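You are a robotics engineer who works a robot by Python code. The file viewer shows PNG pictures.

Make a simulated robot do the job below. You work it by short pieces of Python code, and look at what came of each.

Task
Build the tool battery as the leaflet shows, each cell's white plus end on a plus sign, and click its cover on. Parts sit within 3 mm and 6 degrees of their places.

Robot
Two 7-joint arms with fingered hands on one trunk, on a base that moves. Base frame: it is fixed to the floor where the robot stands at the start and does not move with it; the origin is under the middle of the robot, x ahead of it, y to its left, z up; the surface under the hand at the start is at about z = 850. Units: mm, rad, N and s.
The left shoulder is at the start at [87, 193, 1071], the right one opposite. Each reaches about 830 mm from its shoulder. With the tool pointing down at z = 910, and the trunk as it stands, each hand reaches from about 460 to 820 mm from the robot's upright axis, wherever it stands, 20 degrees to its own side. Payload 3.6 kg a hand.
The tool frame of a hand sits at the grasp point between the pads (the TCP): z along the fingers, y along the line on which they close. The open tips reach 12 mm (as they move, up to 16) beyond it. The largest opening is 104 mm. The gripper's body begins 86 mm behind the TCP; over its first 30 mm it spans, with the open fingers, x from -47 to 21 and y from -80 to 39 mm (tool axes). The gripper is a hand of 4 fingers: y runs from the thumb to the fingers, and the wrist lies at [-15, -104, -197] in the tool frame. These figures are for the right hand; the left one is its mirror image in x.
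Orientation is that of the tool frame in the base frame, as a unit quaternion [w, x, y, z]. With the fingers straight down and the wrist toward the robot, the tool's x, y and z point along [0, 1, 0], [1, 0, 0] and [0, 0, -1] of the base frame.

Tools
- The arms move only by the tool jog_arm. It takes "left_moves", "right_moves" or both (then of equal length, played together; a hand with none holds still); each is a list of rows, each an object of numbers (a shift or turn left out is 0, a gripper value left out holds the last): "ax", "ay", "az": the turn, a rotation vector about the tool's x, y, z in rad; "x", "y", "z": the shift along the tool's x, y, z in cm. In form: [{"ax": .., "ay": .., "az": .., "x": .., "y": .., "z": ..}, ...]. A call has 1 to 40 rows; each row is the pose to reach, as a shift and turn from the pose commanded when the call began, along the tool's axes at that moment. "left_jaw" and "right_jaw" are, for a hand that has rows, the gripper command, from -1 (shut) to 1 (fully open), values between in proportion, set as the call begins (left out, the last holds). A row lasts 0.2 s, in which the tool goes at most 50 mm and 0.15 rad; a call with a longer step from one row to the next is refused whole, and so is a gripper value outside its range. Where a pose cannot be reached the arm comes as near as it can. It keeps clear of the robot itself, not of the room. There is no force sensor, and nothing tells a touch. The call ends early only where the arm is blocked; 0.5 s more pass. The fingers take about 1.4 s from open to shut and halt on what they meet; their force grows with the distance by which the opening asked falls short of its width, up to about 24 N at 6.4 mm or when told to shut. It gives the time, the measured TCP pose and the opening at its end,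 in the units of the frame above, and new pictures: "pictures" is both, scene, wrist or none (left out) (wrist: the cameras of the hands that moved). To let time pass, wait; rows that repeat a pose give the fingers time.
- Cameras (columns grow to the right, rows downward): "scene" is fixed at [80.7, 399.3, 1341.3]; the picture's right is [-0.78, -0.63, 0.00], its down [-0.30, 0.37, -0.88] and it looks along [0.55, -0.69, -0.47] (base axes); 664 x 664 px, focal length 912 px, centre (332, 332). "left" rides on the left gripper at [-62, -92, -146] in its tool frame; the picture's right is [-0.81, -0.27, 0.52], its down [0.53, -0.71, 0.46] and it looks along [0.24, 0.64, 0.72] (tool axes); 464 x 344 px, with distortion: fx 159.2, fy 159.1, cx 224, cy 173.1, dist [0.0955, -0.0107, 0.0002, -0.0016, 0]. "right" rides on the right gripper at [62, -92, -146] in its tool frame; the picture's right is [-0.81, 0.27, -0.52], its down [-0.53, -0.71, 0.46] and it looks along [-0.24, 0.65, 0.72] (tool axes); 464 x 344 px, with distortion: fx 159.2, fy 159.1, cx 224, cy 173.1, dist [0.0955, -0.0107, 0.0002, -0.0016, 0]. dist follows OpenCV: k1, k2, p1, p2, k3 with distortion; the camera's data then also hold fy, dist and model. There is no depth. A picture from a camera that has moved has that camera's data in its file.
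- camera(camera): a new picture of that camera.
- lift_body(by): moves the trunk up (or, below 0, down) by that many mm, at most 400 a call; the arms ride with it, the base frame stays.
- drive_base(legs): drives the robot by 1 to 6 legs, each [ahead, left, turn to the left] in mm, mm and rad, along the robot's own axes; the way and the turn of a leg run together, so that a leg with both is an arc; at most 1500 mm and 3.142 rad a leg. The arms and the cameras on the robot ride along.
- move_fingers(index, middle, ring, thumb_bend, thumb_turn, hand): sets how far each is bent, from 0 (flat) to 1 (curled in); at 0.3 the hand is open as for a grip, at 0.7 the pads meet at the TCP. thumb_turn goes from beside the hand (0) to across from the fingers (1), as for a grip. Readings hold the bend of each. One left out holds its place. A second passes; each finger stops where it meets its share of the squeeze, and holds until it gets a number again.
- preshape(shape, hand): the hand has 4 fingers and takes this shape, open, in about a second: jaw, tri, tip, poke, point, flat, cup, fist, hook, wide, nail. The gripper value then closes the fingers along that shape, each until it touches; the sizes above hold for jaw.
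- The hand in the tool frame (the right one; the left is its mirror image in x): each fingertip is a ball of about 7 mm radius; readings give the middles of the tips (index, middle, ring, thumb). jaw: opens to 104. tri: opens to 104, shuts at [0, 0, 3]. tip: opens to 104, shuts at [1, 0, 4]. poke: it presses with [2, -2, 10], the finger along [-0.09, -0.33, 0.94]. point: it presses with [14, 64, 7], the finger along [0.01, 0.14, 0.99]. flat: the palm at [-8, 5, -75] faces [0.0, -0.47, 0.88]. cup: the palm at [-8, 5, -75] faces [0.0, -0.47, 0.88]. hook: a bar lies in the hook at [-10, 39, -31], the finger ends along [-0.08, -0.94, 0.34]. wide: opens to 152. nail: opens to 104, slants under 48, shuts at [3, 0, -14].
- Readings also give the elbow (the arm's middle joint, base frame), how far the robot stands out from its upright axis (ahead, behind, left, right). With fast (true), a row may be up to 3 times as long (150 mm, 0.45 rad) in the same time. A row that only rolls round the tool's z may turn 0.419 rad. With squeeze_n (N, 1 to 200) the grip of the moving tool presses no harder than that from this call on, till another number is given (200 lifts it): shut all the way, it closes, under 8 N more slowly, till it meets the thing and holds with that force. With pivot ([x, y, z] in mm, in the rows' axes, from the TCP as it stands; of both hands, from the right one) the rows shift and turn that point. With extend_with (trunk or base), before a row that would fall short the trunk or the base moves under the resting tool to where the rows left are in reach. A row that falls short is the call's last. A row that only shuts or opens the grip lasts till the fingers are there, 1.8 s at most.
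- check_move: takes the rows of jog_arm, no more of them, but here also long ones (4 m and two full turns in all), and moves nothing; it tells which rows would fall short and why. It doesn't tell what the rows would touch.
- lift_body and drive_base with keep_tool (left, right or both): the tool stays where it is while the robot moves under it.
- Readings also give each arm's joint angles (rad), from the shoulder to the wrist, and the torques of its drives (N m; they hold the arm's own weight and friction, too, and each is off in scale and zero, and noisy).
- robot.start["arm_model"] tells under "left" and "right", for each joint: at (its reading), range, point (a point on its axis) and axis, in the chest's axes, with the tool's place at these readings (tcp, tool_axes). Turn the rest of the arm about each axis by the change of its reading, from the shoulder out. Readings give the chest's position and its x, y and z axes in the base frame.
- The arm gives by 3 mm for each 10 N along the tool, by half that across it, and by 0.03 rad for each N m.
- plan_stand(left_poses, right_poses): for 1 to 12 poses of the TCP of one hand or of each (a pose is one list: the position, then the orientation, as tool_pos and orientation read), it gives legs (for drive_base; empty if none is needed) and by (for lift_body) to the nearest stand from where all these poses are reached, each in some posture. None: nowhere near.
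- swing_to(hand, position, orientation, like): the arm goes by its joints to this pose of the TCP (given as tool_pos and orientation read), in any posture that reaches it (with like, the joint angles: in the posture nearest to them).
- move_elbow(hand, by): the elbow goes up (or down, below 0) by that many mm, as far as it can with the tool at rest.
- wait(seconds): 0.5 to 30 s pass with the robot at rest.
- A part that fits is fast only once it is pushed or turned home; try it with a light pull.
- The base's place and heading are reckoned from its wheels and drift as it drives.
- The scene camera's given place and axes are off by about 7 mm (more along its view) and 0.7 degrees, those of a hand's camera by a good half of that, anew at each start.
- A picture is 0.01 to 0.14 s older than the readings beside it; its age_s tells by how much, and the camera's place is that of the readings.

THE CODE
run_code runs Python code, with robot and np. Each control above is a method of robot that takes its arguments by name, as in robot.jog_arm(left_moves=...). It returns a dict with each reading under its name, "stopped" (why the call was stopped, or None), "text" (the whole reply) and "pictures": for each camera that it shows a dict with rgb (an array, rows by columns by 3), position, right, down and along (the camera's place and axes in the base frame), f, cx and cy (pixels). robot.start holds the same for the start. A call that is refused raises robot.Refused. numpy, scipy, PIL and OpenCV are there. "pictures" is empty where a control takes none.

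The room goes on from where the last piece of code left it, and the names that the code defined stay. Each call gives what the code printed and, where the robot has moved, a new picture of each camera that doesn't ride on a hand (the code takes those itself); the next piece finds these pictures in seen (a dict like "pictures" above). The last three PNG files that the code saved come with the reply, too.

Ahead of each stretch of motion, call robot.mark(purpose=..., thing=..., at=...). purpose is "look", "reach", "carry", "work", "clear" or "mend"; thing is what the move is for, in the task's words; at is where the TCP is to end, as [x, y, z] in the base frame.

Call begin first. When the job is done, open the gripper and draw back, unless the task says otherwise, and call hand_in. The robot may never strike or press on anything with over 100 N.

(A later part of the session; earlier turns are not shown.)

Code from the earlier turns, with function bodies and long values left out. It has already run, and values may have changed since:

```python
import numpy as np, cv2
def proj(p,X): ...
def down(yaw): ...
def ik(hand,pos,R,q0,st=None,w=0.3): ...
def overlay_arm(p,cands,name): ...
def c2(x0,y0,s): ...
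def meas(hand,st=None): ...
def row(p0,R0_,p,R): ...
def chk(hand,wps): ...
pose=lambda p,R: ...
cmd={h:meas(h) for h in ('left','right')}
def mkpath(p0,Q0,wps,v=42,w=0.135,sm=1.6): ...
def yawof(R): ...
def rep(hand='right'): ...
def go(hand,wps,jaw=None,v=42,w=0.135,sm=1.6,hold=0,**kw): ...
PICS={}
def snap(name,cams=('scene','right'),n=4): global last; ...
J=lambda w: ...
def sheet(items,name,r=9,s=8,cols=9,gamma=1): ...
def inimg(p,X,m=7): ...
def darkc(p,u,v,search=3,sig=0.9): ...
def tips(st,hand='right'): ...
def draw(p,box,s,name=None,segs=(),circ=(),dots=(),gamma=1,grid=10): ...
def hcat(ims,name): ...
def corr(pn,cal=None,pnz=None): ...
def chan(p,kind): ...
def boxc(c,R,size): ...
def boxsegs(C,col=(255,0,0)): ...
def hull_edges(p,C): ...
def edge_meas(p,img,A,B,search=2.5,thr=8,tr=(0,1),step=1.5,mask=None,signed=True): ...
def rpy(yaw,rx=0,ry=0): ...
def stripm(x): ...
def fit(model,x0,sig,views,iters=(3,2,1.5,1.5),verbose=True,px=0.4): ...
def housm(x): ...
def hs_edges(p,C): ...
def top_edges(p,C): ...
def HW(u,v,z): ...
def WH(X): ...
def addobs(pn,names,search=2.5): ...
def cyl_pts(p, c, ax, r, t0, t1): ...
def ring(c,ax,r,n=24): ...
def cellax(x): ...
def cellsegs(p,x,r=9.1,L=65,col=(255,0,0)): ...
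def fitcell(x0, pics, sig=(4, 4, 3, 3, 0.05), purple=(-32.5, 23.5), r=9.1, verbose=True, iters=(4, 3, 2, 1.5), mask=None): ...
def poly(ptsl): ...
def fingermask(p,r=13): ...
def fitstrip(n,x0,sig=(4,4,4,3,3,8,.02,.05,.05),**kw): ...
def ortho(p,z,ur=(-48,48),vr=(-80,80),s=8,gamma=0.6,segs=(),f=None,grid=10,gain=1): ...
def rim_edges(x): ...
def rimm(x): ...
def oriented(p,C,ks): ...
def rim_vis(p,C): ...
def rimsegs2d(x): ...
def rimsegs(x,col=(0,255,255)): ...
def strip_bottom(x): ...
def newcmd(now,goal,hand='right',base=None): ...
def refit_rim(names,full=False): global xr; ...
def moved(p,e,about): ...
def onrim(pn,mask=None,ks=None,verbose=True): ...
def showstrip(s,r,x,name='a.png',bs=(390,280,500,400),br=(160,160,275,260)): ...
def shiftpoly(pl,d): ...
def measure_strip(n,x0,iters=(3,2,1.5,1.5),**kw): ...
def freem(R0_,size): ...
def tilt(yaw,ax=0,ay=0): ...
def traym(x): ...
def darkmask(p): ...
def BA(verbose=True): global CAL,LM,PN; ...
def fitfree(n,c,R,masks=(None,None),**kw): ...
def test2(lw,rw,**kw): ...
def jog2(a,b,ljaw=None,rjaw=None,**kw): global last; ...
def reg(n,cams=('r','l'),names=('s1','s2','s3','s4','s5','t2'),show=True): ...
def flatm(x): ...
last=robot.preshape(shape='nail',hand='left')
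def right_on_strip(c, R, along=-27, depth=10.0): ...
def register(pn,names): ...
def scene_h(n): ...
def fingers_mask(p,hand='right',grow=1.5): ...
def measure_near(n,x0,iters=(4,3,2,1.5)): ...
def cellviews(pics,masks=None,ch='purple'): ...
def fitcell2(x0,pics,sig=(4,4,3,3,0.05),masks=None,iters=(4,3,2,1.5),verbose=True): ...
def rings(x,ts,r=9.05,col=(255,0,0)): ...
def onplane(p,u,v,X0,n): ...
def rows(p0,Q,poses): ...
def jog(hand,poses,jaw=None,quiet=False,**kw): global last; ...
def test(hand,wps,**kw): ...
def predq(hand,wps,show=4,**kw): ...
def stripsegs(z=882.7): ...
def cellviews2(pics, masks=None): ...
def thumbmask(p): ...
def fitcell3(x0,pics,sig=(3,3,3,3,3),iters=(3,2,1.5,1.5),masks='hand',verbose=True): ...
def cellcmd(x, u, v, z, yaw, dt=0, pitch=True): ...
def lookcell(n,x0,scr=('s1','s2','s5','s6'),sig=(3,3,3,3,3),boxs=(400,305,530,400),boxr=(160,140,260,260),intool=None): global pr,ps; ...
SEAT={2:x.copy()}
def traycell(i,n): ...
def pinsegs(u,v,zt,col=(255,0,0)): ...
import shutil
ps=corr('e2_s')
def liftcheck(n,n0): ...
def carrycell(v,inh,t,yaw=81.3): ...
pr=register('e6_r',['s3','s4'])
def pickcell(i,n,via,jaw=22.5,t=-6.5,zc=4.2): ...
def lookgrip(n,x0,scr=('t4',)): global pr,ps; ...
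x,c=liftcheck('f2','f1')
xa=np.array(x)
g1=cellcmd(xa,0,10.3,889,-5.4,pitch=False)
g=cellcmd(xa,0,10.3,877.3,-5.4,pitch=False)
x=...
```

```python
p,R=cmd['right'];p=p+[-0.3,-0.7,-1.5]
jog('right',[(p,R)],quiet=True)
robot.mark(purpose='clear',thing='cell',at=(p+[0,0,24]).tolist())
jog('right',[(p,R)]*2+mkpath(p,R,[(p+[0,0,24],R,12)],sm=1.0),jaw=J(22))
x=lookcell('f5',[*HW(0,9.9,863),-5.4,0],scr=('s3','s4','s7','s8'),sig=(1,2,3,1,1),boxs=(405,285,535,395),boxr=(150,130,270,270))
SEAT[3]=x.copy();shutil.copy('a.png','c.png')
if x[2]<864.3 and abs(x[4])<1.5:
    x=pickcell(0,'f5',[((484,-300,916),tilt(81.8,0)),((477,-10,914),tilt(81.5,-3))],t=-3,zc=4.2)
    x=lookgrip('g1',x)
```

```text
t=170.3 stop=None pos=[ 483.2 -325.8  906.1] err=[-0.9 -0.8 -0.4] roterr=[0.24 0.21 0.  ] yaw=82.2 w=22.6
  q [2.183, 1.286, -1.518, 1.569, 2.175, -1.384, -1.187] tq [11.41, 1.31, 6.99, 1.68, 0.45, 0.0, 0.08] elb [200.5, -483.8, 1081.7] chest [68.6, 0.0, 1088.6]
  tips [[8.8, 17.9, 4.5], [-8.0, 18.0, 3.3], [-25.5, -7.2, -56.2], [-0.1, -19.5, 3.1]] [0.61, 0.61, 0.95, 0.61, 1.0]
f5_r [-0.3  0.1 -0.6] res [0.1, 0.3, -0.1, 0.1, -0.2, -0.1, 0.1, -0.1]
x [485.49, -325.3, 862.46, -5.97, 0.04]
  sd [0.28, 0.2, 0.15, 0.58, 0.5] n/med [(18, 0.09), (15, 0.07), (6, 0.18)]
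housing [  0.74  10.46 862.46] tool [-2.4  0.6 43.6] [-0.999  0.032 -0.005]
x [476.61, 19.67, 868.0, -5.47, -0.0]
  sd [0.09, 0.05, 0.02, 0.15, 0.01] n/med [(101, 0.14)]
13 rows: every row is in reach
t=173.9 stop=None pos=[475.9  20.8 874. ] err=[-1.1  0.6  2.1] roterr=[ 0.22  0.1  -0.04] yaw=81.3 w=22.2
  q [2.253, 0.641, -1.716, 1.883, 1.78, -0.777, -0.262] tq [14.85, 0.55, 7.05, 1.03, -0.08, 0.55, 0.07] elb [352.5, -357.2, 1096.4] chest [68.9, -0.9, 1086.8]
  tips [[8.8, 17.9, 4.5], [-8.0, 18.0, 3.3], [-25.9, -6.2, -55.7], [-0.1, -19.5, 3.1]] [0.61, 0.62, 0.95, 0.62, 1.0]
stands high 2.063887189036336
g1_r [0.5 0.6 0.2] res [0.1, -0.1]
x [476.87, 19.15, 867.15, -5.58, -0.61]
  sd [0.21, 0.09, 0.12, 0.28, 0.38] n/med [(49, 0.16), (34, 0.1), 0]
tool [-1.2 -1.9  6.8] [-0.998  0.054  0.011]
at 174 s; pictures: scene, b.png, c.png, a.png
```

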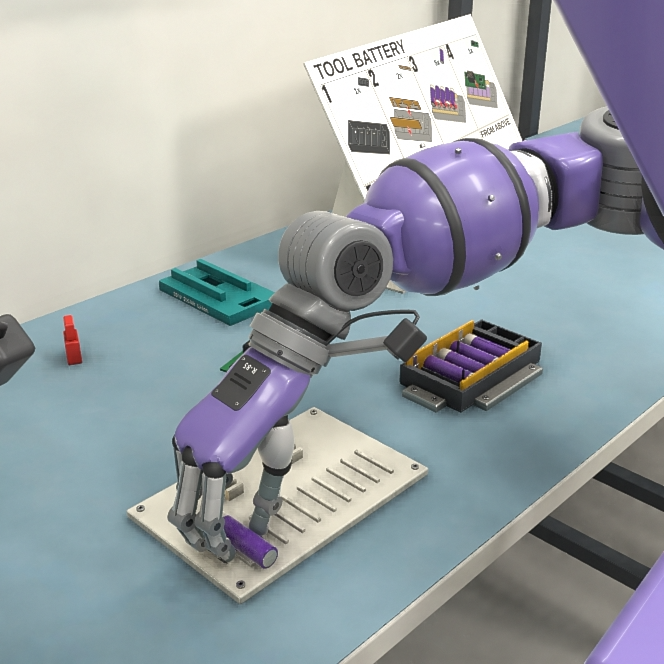

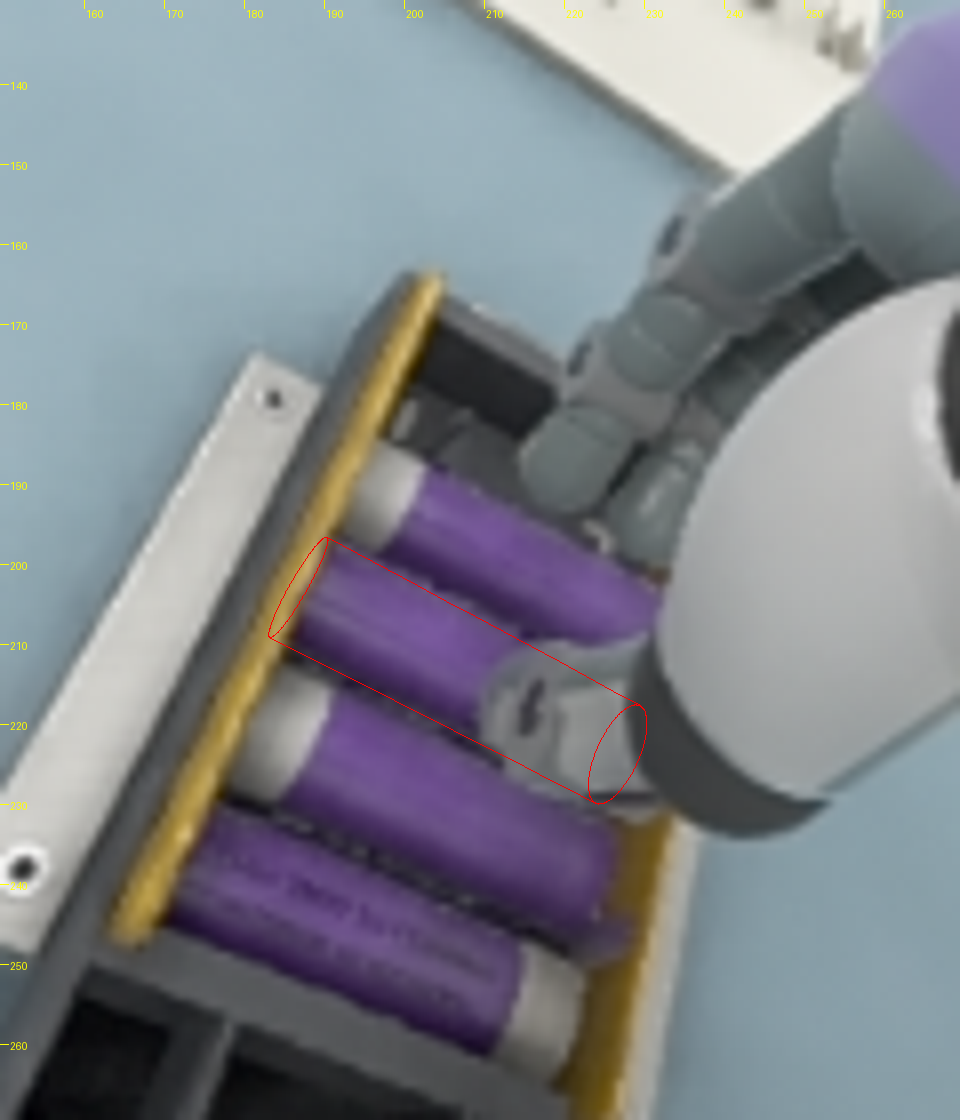

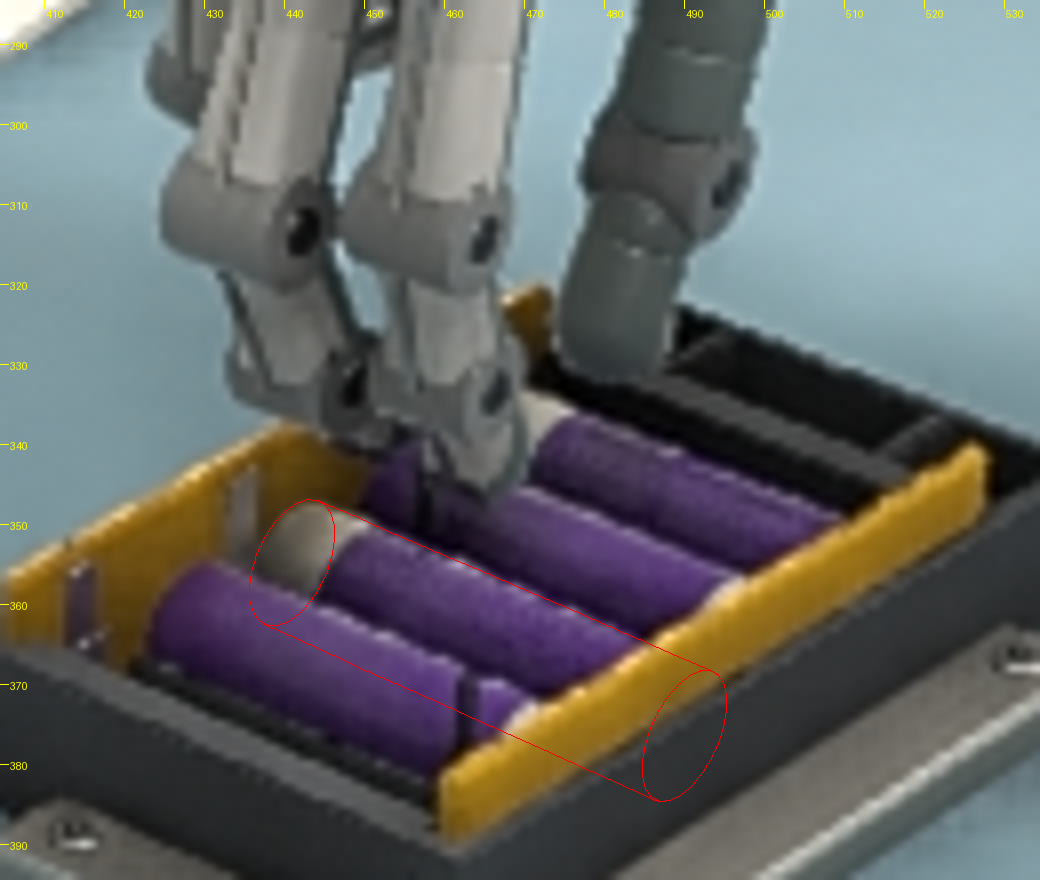

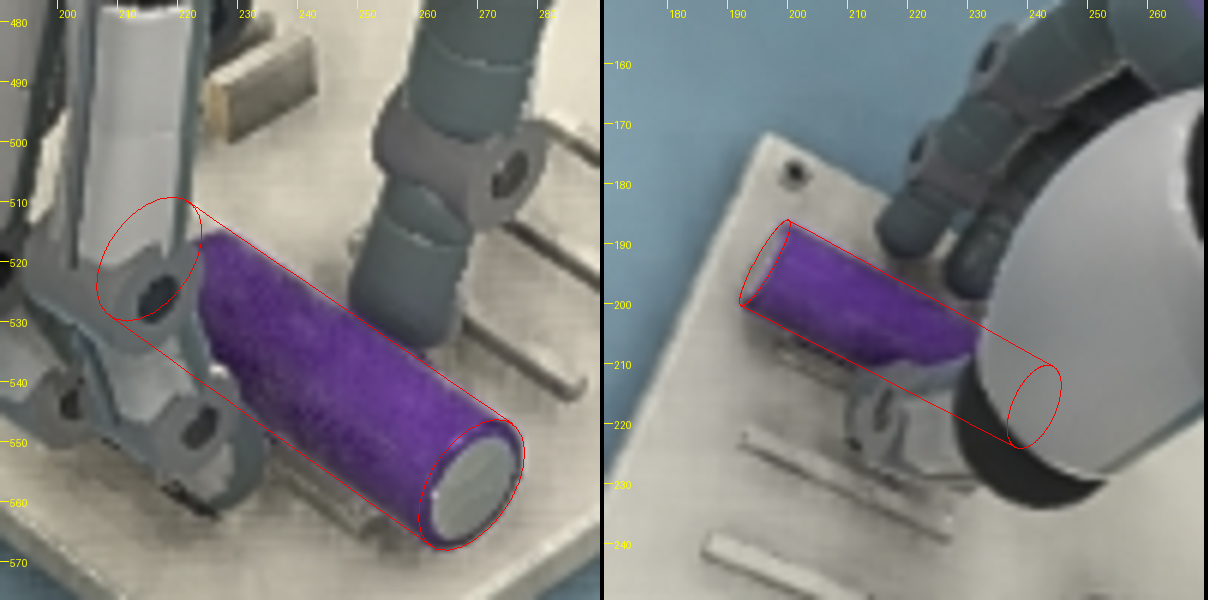

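```python
p,R=cmd['right'];p=p+R@[-0.8,-1.3,2.0]
jog('right',[(p,R)],quiet=True)
jog('right',[(p,R)],jaw=-1,squeeze_n=10)
snap('g2',('right',))
robot.mark(purpose='carry',thing='cell',at=HW(0,53.9,883).tolist())
x,c=liftcheck('g3','g2')
if 8<last['right_grip_width']<13.5 and c[2]<6.8:
    carrycell(54.0,[float(np.clip(c[0],-.6,.6)),-0.8,5.2],-3,yaw=81.7)
    x=lookcell('g4',[*HW(0,54,894),-5.4,0],scr=('s3','s4','s7','s8','s2'),sig=(3,3,3,.7,.7),boxs=(385,295,515,415),boxr=(130,150,270,300))
```

```text
t=175.2 stop=None pos=[479.2  19.1 872.5] err=[1.6 0.2 2.6] roterr=[ 0.1  -0.01 -0.05] yaw=81.3 w=14.5
  q [2.248, 0.644, -1.716, 1.88, 1.78, -0.777, -0.269] tq [14.88, 0.99, 7.37, 1.25, 0.05, 0.56, 0.02] elb [352.2, -357.6, 1091.8] chest [68.9, -1.0, 1086.8]
  tips [[8.6, 13.0, 4.6], [-8.7, 13.7, 4.1], [-24.7, -6.2, -56.2], [-0.1, -15.7, 3.5]] [0.65, 0.65, 0.96, 0.64, 1.0]
t=176.5 stop=None pos=[478.7  17.  896.5] err=[ 1.1 -0.9  0.6] roterr=[ 0.1  -0.01 -0.05] yaw=81.3 w=13.6
  q [2.279, 0.653, -1.674, 1.881, 1.822, -0.827, -0.271] tq [15.13, 0.84, 7.08, 0.96, 0.0, 0.55, 0.05] elb [347.3, -360.3, 1102.1] chest [68.9, -0.9, 1086.8]
  tips [[8.6, 13.0, 4.6], [-8.7, 13.7, 4.1], [-24.4, -4.7, -65.9], [0.2, -15.5, 2.7]] [0.65, 0.65, 1.0, 0.65, 1.0]
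g3_r [0.6 1.1 0.4] res [0.2, -0.1]
x [477.66, 17.35, 892.98, -6.16, 0.39]
  sd [0.29, 0.2, 0.29, 0.56, 0.73] n/med [(49, 0.09), (21, 0.05), 0]
tool [ 1.1 -0.   3.5] [-0.999  0.045 -0.004]
at 177 s; pictures: scene, a.png, c.png
```

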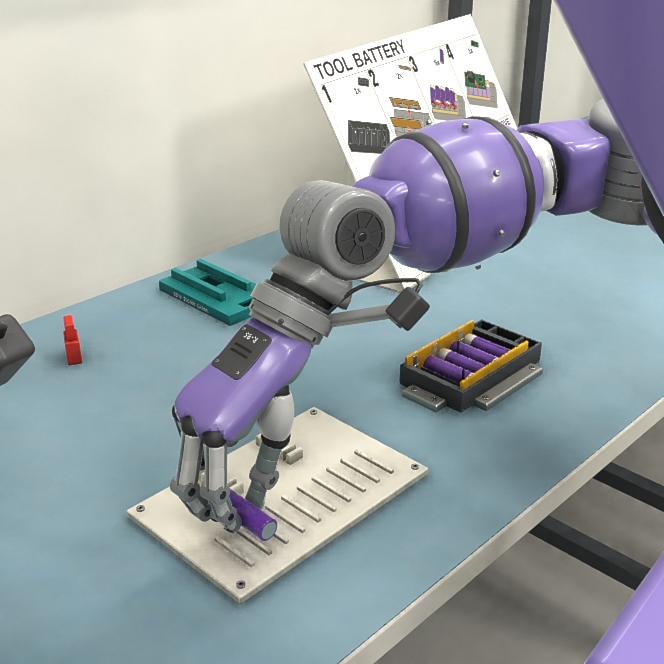

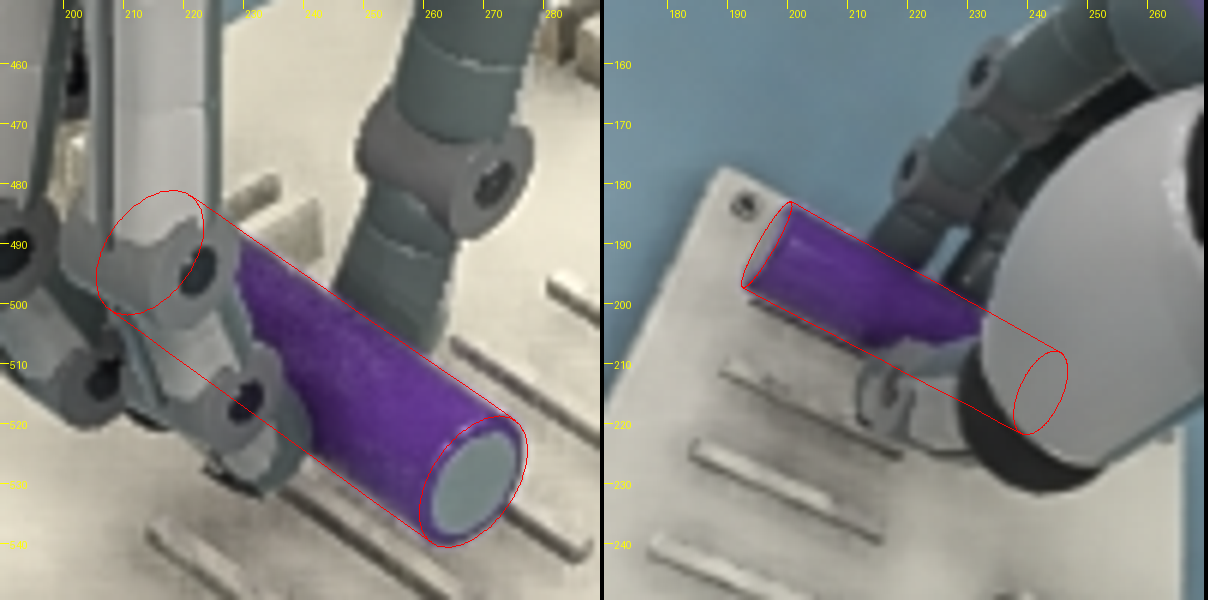

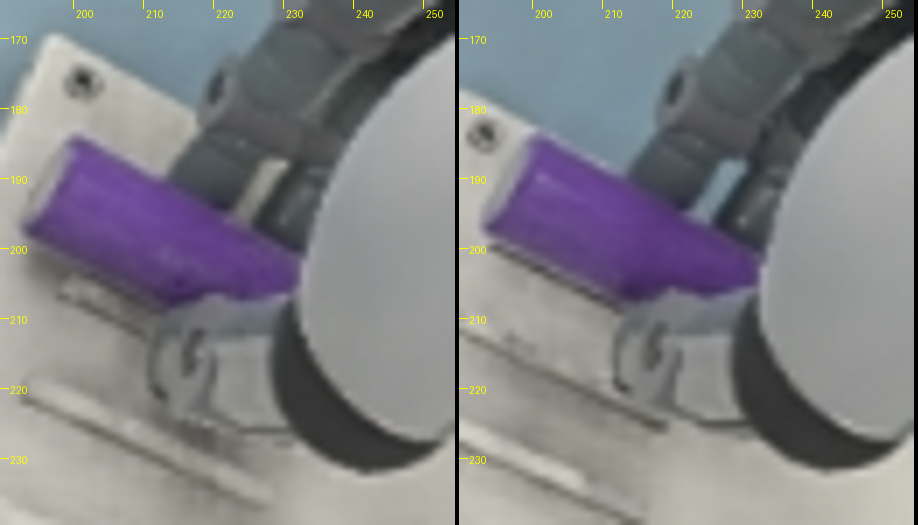

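```python
p,R=cmd['right'];Rm=tilt(81.7,-3);hov=HW(0,54,894)-Rm@np.array([0.6,-0.6,3.8])
wp=[(p+[1,-10,6],R,7),(p+[2,-40,16],R,22),((hov[0]-1,hov[1]+25,913),Rm,36),(hov+[0,1,9],Rm,20),(hov,Rm,9)]
test('right',wp+[(hov-[0,0,17],Rm)])
robot.mark(purpose='carry',thing='cell',at=(hov-[0,0,14]).tolist())
go('right',wp,sm=1.6,jaw=-1,squeeze_n=12)
x=lookcell('g4',[*HW(0,54,894),-5.4,0],scr=('s3','s4','s7','s8','s2'),sig=(3,3,3,.7,.7),boxs=(385,295,515,415),boxr=(130,150,270,300))
```

```text
14 rows: every row is in reach
t=179.8 stop=None pos=[ 490.4 -281.1  898.4] err=[0.9 0.5 0.6] roterr=[0.12 0.21 0.16] yaw=81.8 w=12.4
  q [2.178, 1.25, -1.546, 1.642, 2.199, -1.269, -1.121] tq [12.05, 1.04, 7.3, 1.67, 0.45, 0.07, 0.08] elb [213.7, -476.9, 1077.7] chest [67.7, 0.2, 1087.5]
  tips [[7.1, 12.9, 4.0], [-7.8, 14.7, 4.4], [-26.1, -4.6, -65.8], [0.2, -15.5, 2.7]] [0.65, 0.65, 1.0, 0.65, 1.0]
g4_r [-0.3  0.8 -1.1] res [0.9, 0.2, 0.3, 0.1, -1.8, -0.3]
x [488.77, -280.38, 895.0, -5.82, -0.27]
  sd [0.23, 0.24, 0.29, 0.57, 0.59] n/med [(15, 0.1), (22, 0.06), 0]
housing [ -0.22  55.49 895.  ] tool [1.7 0.3 3.4] [-0.999  0.04   0.003]
at 180 s; pictures: scene, a.png, b.png
```

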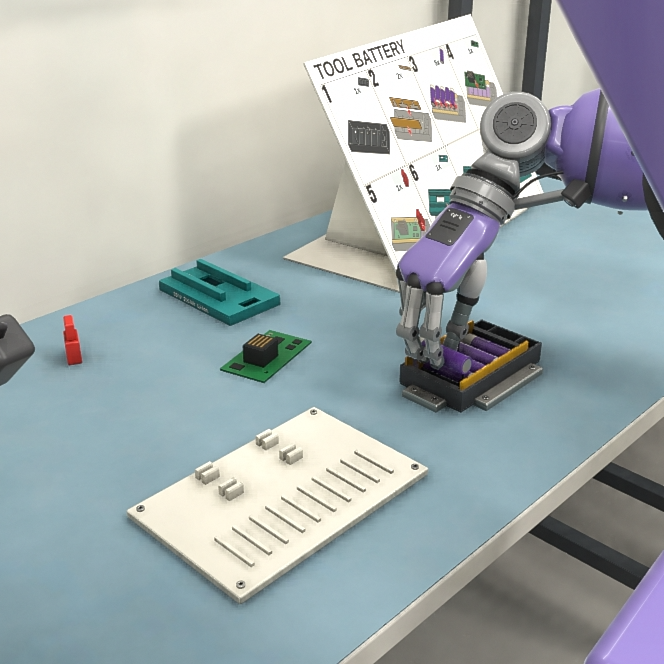

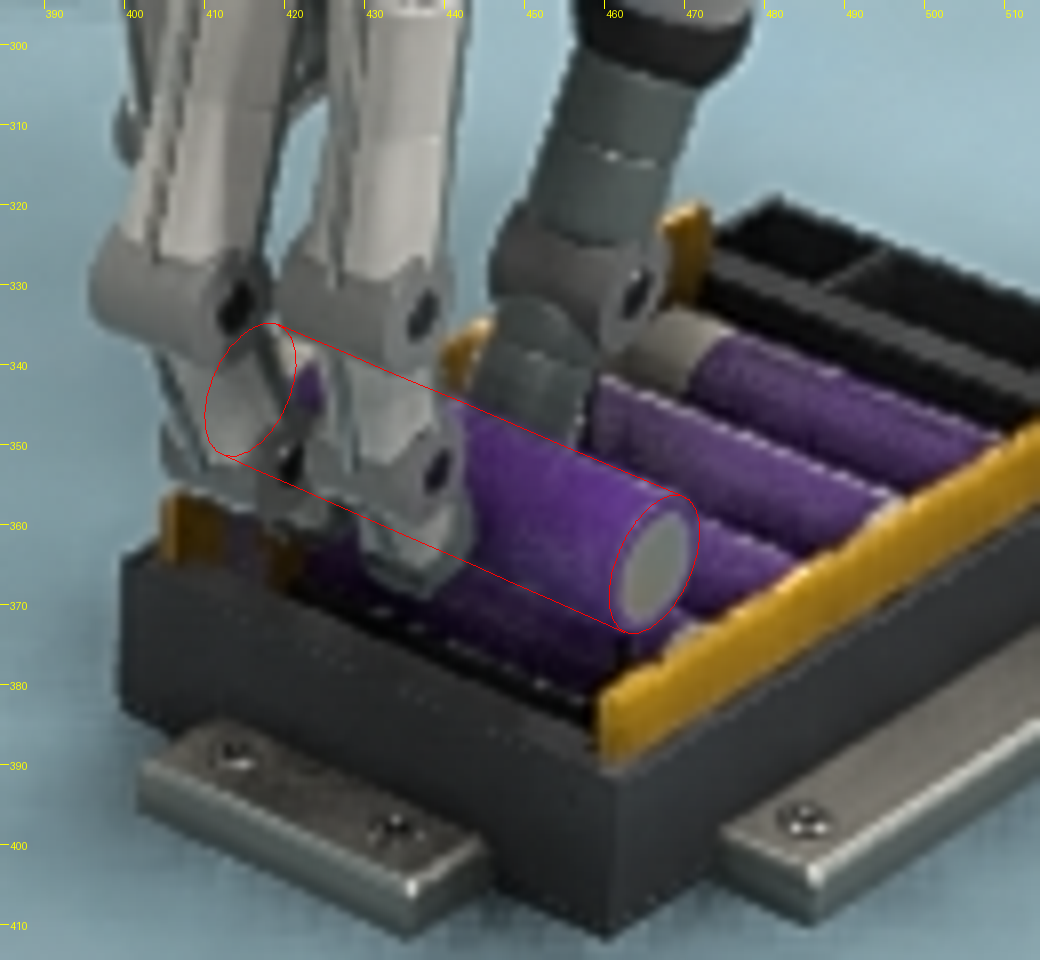

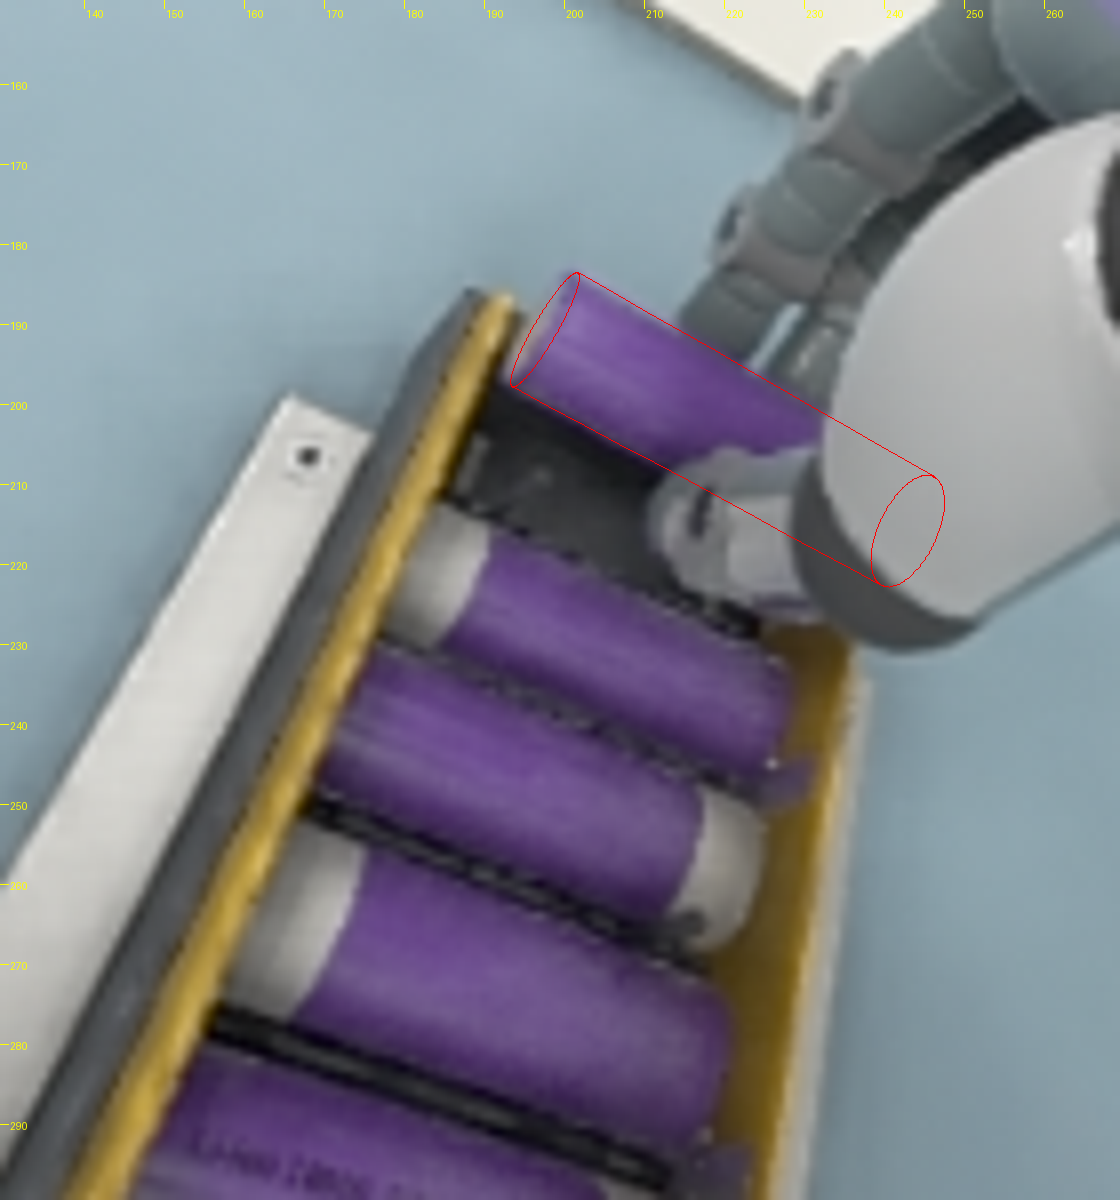

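```python
pr=register('g4_r',['s3','s4']);x=fitcell3([*x[:3],-5.4,0],[ps,pr],sig=(3,3,3,.7,.7));print(WH(x[:3]).round(2))
xa=np.array(x)
g1=cellcmd(xa,0,53.8,891,-5.4,pitch=False);g=cellcmd(xa,0,53.8,879.6,-5.4,pitch=False,dt=-1)
go('right',[(*g1,4),(*g,4.5)],sm=1.0)
x=lookcell('g5',[*HW(0,53.9,880),-5.4,0],scr=('s3','s4'),sig=(1,1,1.5,.7,.7),boxs=(385,295,515,415),boxr=(130,150,270,300))
```

```text
g4_r [ 0.4  0.3 -0.1] res [0.1, 0.1, -0.0, -0.1]
x [488.6, -280.17, 895.14, -5.93, -0.34]
  sd [0.23, 0.24, 0.28, 0.57, 0.59] n/med [(15, 0.1), (22, 0.1), 0]
[ -0.41  55.68 895.14]
t=181.0 stop=None pos=[ 490.2 -282.9  885.7] err=[0.5 0.6 3.4] roterr=[-0.09  0.05  0.08] yaw=82.3 w=12.3
  q [2.14, 1.251, -1.548, 1.625, 2.211, -1.25, -1.171] tq [10.18, 1.62, 6.22, 1.22, 0.11, -0.04, -0.04] elb [209.9, -479.6, 1073.4] chest [67.6, 0.4, 1087.6]
  tips [[7.1, 12.9, 4.0], [-7.8, 14.7, 4.4], [-26.1, -4.6, -65.8], [0.2, -15.5, 2.7]] [0.65, 0.65, 1.0, 0.65, 1.0]
g5_r [-1.3  0.8  0.2] res [0.0, -0.1, -0.1, -0.0]
x [489.83, -282.34, 881.1, -5.88, -0.56]
  sd [0.24, 0.27, 0.3, 0.6, 0.62] n/med [(14, 0.09), (19, 0.13), 0]
housing [  1.02  53.64 881.1 ] tool [0.4 0.2 4.6] [-0.999  0.031  0.011]
at 182 s; pictures: scene, a.png, b.png
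```

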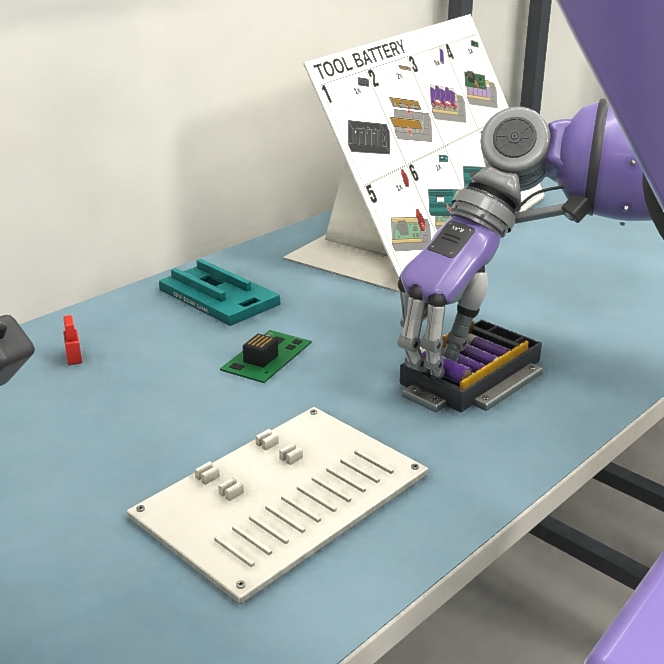

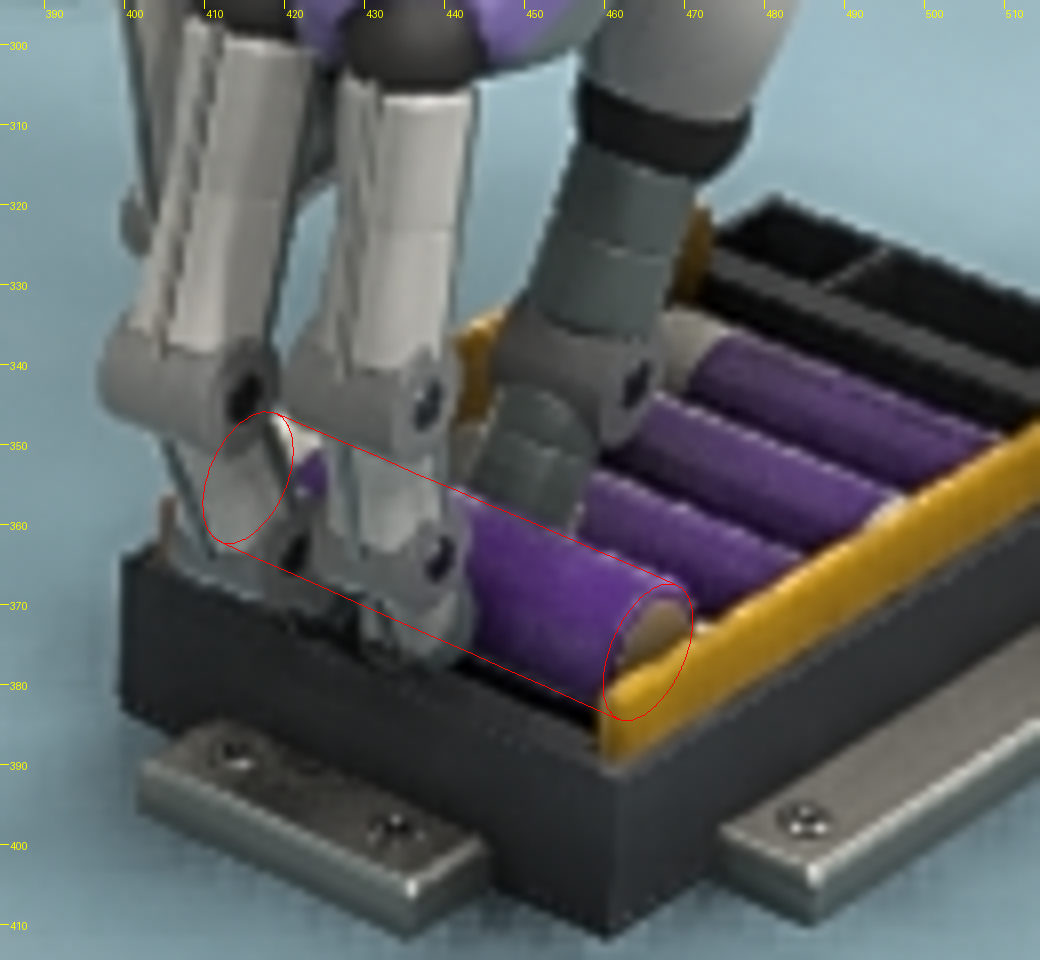

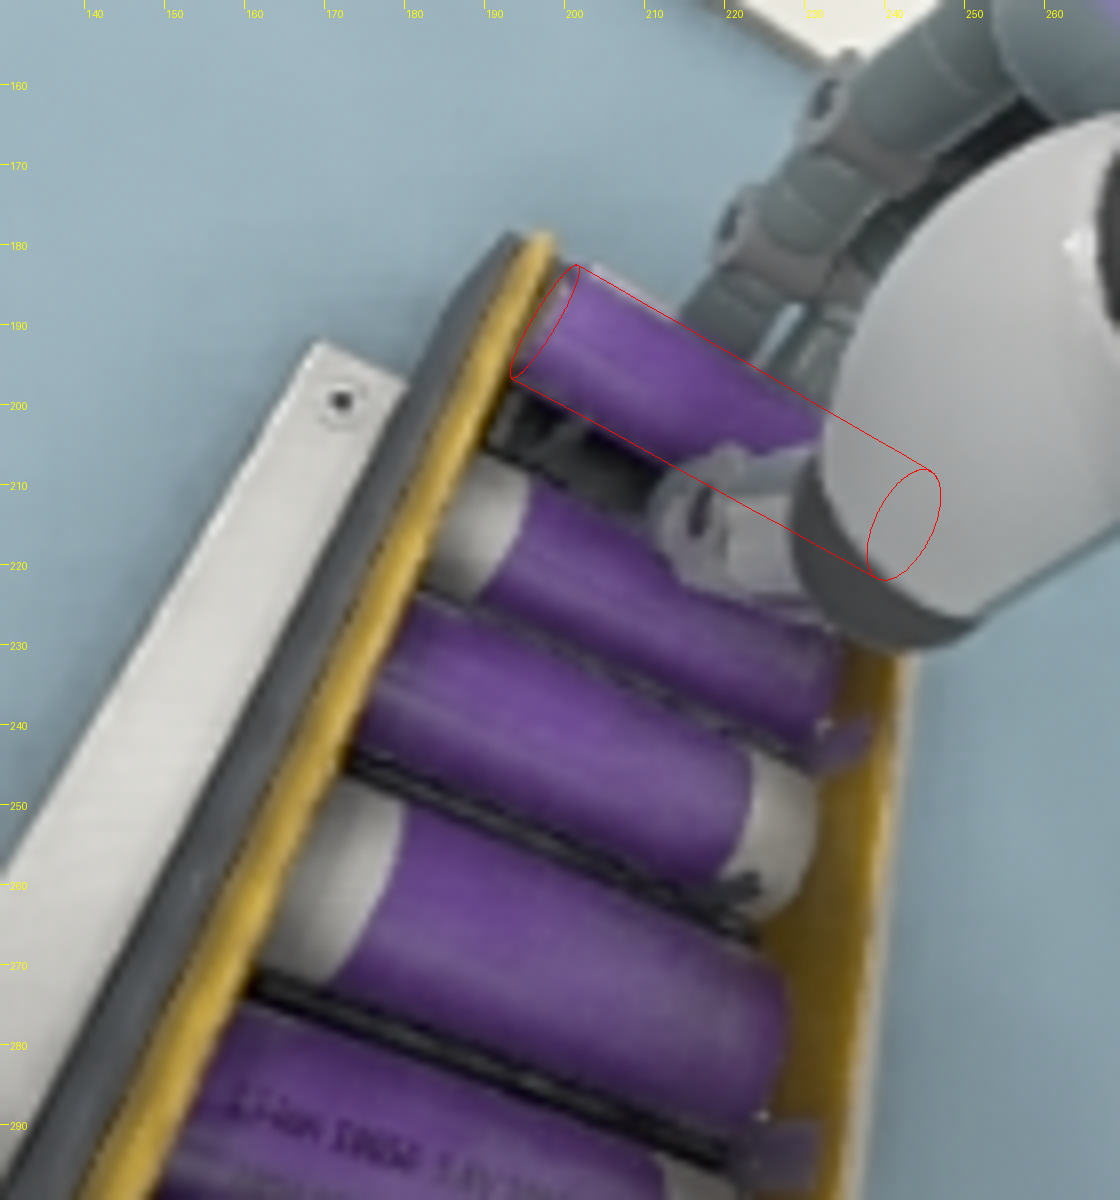

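```python
p,R=cmd['right'];p=p+[-0.8,0.3,0.8]
jog('right',[(p,R)],quiet=True)
robot.mark(purpose='clear',thing='cell',at=(p+[0,0,26]).tolist())
jog('right',[(p,R)]*2+mkpath(p,R,[(p+[0,0,26],R,12)],sm=1.0),jaw=J(22))
x=lookcell('g6',[*HW(0,53.9,863),-5.4,0],scr=('s3','s4'),sig=(1,2,3,1,1),boxs=(385,295,515,415),boxr=(130,150,270,300))
SEAT[1]=x.copy()
```

```text
t=184.9 stop=None pos=[ 490.1 -282.7  908.9] err=[ 1.2  0.5 -0.2] roterr=[-0.08  0.16  0.09] yaw=82.3 w=23.2
  q [2.173, 1.251, -1.513, 1.627, 2.213, -1.299, -1.129] tq [11.27, 0.37, 6.81, 1.45, 0.49, 0.14, 0.03] elb [209.0, -480.6, 1077.2] chest [67.7, 0.2, 1087.5]
  tips [[8.7, 17.3, 3.6], [-7.6, 18.0, 3.9], [-25.4, -6.9, -55.9], [0.1, -19.3, 2.7]] [0.62, 0.62, 0.95, 0.61, 1.0]
g6_r [-0.1  0.4  0. ] res [0.1, 0.0, -0.1, -0.0]
x [488.66, -280.81, 862.5, -5.95, 0.48]
  sd [0.31, 0.15, 0.12, 0.49, 0.42] n/med [(27, 0.09), (17, 0.05), (6, 0.03)]
housing [ -0.29  55.05 862.5 ] tool [ 1.6 -1.5 46.4] [-0.999  0.031 -0.009]
at 185 s; pictures: scene, a.png, b.png
```

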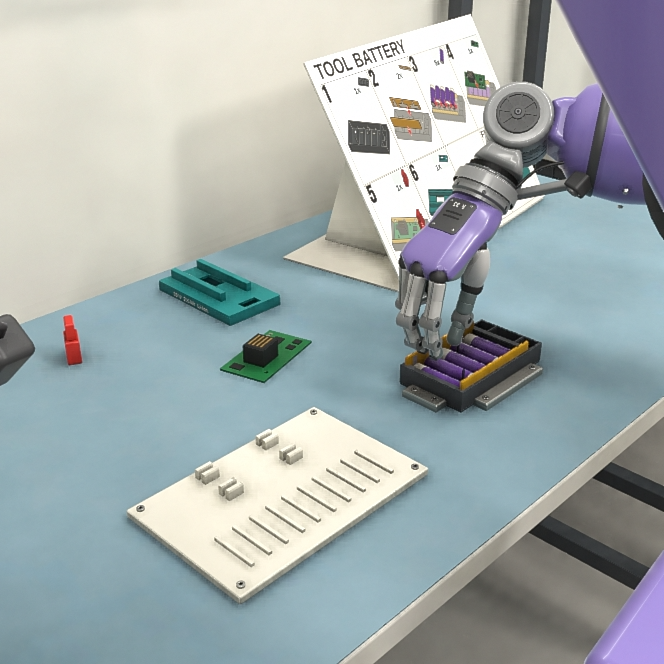

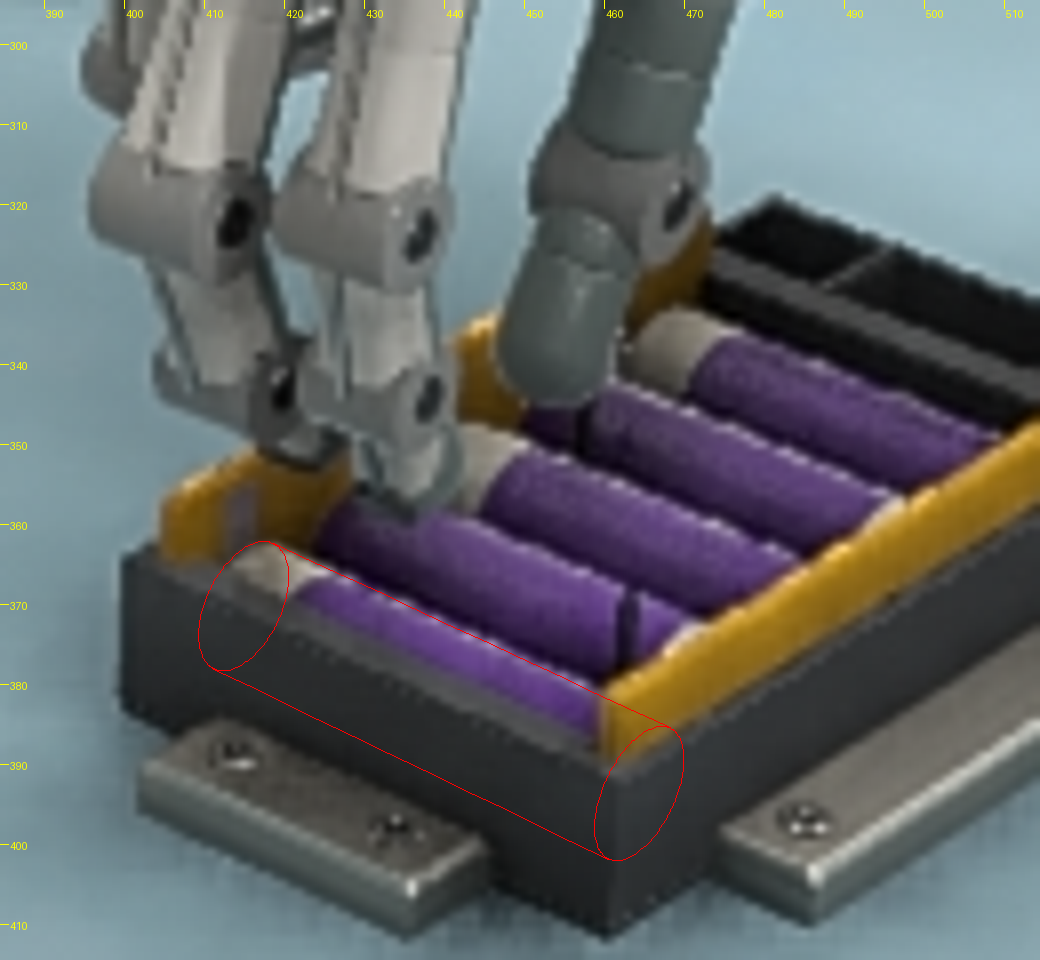

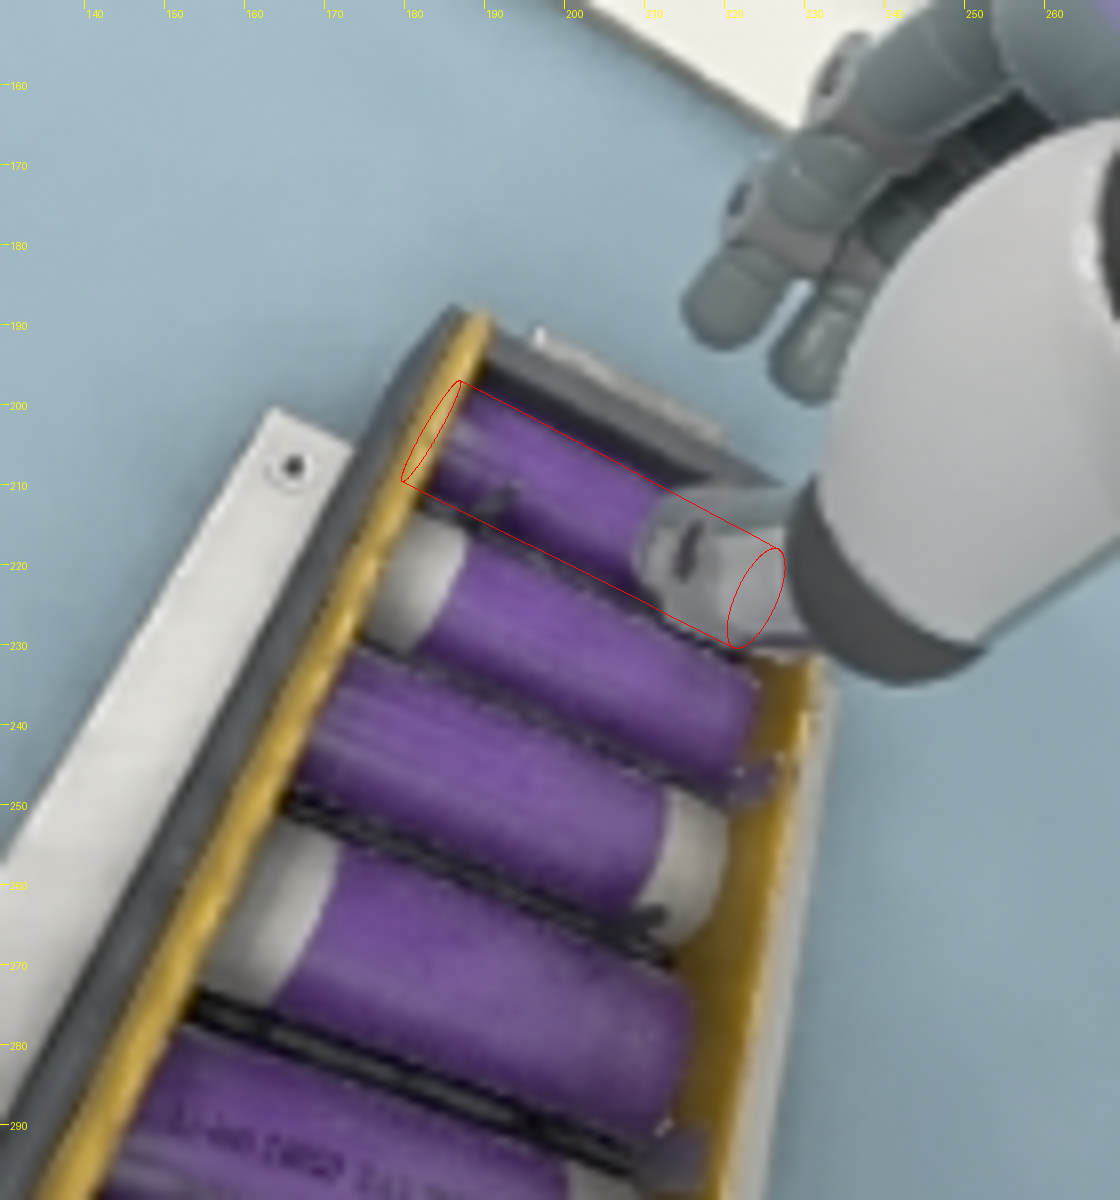

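```python
BC=np.array([655,-232,853.])
cands=[]
for n,p in PICS.items():
    if p['cam']=='scene': continue
    q=corr(n);uv=inimg(q,BC,15)
    if uv is None: continue
    d=q['position']-BC;area=abs(np.cross(proj(q,BC+[1,0,0])[0]-uv,proj(q,BC+[0,1,0])[0]-uv))
    g=chan(q,'green')>25;u,v=uv.astype(int);cnt=g[max(v-60,0):v+60,max(u-60,0):u+60].sum()
    cands.append((cnt,n,round(float(area),2),uv.round(),q['position'].round()))
cands.sort(key=lambda t:-t[0])
for c in cands[:24]: print(c)
def view(n,X,h,s,**kw):
    q=corr(n);u,v=proj(q,X)[0].astype(int);return draw(q,(u-h,v-h,u+h,v+h),s,**kw)
hcat([view(c[1],BC,55,5.4,gamma=.8) for c in cands[:2]],'a.png')
hcat([view(c[1],BC,55,5.4,gamma=.8) for c in cands[2:4]],'b.png')
draw(corr('g6_s'),(212,320,322,392),10,'c.png',gamma=.8)
```

```text
(np.int64(2423), 'p15_r', 0.25, array([175., 118.]), array([ 423., -257., 1040.]))
(np.int64(2416), 'p14_r', 0.27, array([176., 113.]), array([ 428., -251., 1034.]))
(np.int64(2392), 'p5_r', 0.25, array([177., 123.]), array([ 428., -257., 1062.]))
(np.int64(2375), 'q12_l', 0.41, array([285., 142.]), array([ 486., -271., 1019.]))
(np.int64(2365), 'p13_r', 0.24, array([178., 118.]), array([ 421., -262., 1040.]))
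(np.int64(2343), 'p12_r', 0.24, array([178., 120.]), array([ 423., -263., 1045.]))
(np.int64(2305), 'q13_l', 0.29, array([261., 155.]), array([ 478., -267., 1056.]))
(np.int64(2302), 'p11_r', 0.22, array([180., 126.]), array([ 414., -262., 1046.]))
(np.int64(2255), 'q11_l', 0.42, array([286., 141.]), array([ 486., -270., 1019.]))
(np.int64(2210), 'q10_l', 0.4, array([286., 146.]), array([ 486., -270., 1028.]))
(np.int64(2136), 'q8_l', 0.33, array([279., 160.]), array([ 484., -271., 1055.]))
(np.int64(2133), 'q9_l', 0.33, array([278., 160.]), array([ 484., -273., 1055.]))
(np.int64(1816), 'q13_r', 0.21, array([161., 108.]), array([ 414., -364., 1087.]))
(np.int64(1653), 'q1_r', 0.25, array([175., 118.]), array([ 424., -257., 1040.]))
(np.int64(1647), 'p0_l', 0.16, array([359., 108.]), array([ 347.,   34., 1274.]))
(np.int64(1593), 'q4_r', 0.25, array([175., 118.]), array([ 423., -257., 1040.]))
(np.int64(1573), 'q7_r', 0.25, array([175., 118.]), array([ 423., -256., 1040.]))
(np.int64(1569), 'q2_r', 0.25, array([175., 118.]), array([ 424., -257., 1040.]))
(np.int64(1567), 'q5_r', 0.25, array([175., 118.]), array([ 423., -257., 1040.]))
(np.int64(1528), 'q12_r', 0.21, array([162., 108.]), array([ 414., -364., 1087.]))
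(np.int64(1516), 'h1_l', 0.25, array([229., 295.]), array([ 489.,   13., 1021.]))
(np.int64(1481), 'q6_r', 0.25, array([175., 118.]), array([ 423., -256., 1040.]))
(np.int64(1480), 'h3_l', 0.24, array([229., 295.]), array([ 488.,   15., 1019.]))
(np.int64(1474), 'q3_r', 0.25, array([175., 118.]), array([ 423., -257., 1040.]))
at 185 s; pictures: a.png, b.png, c.png
```

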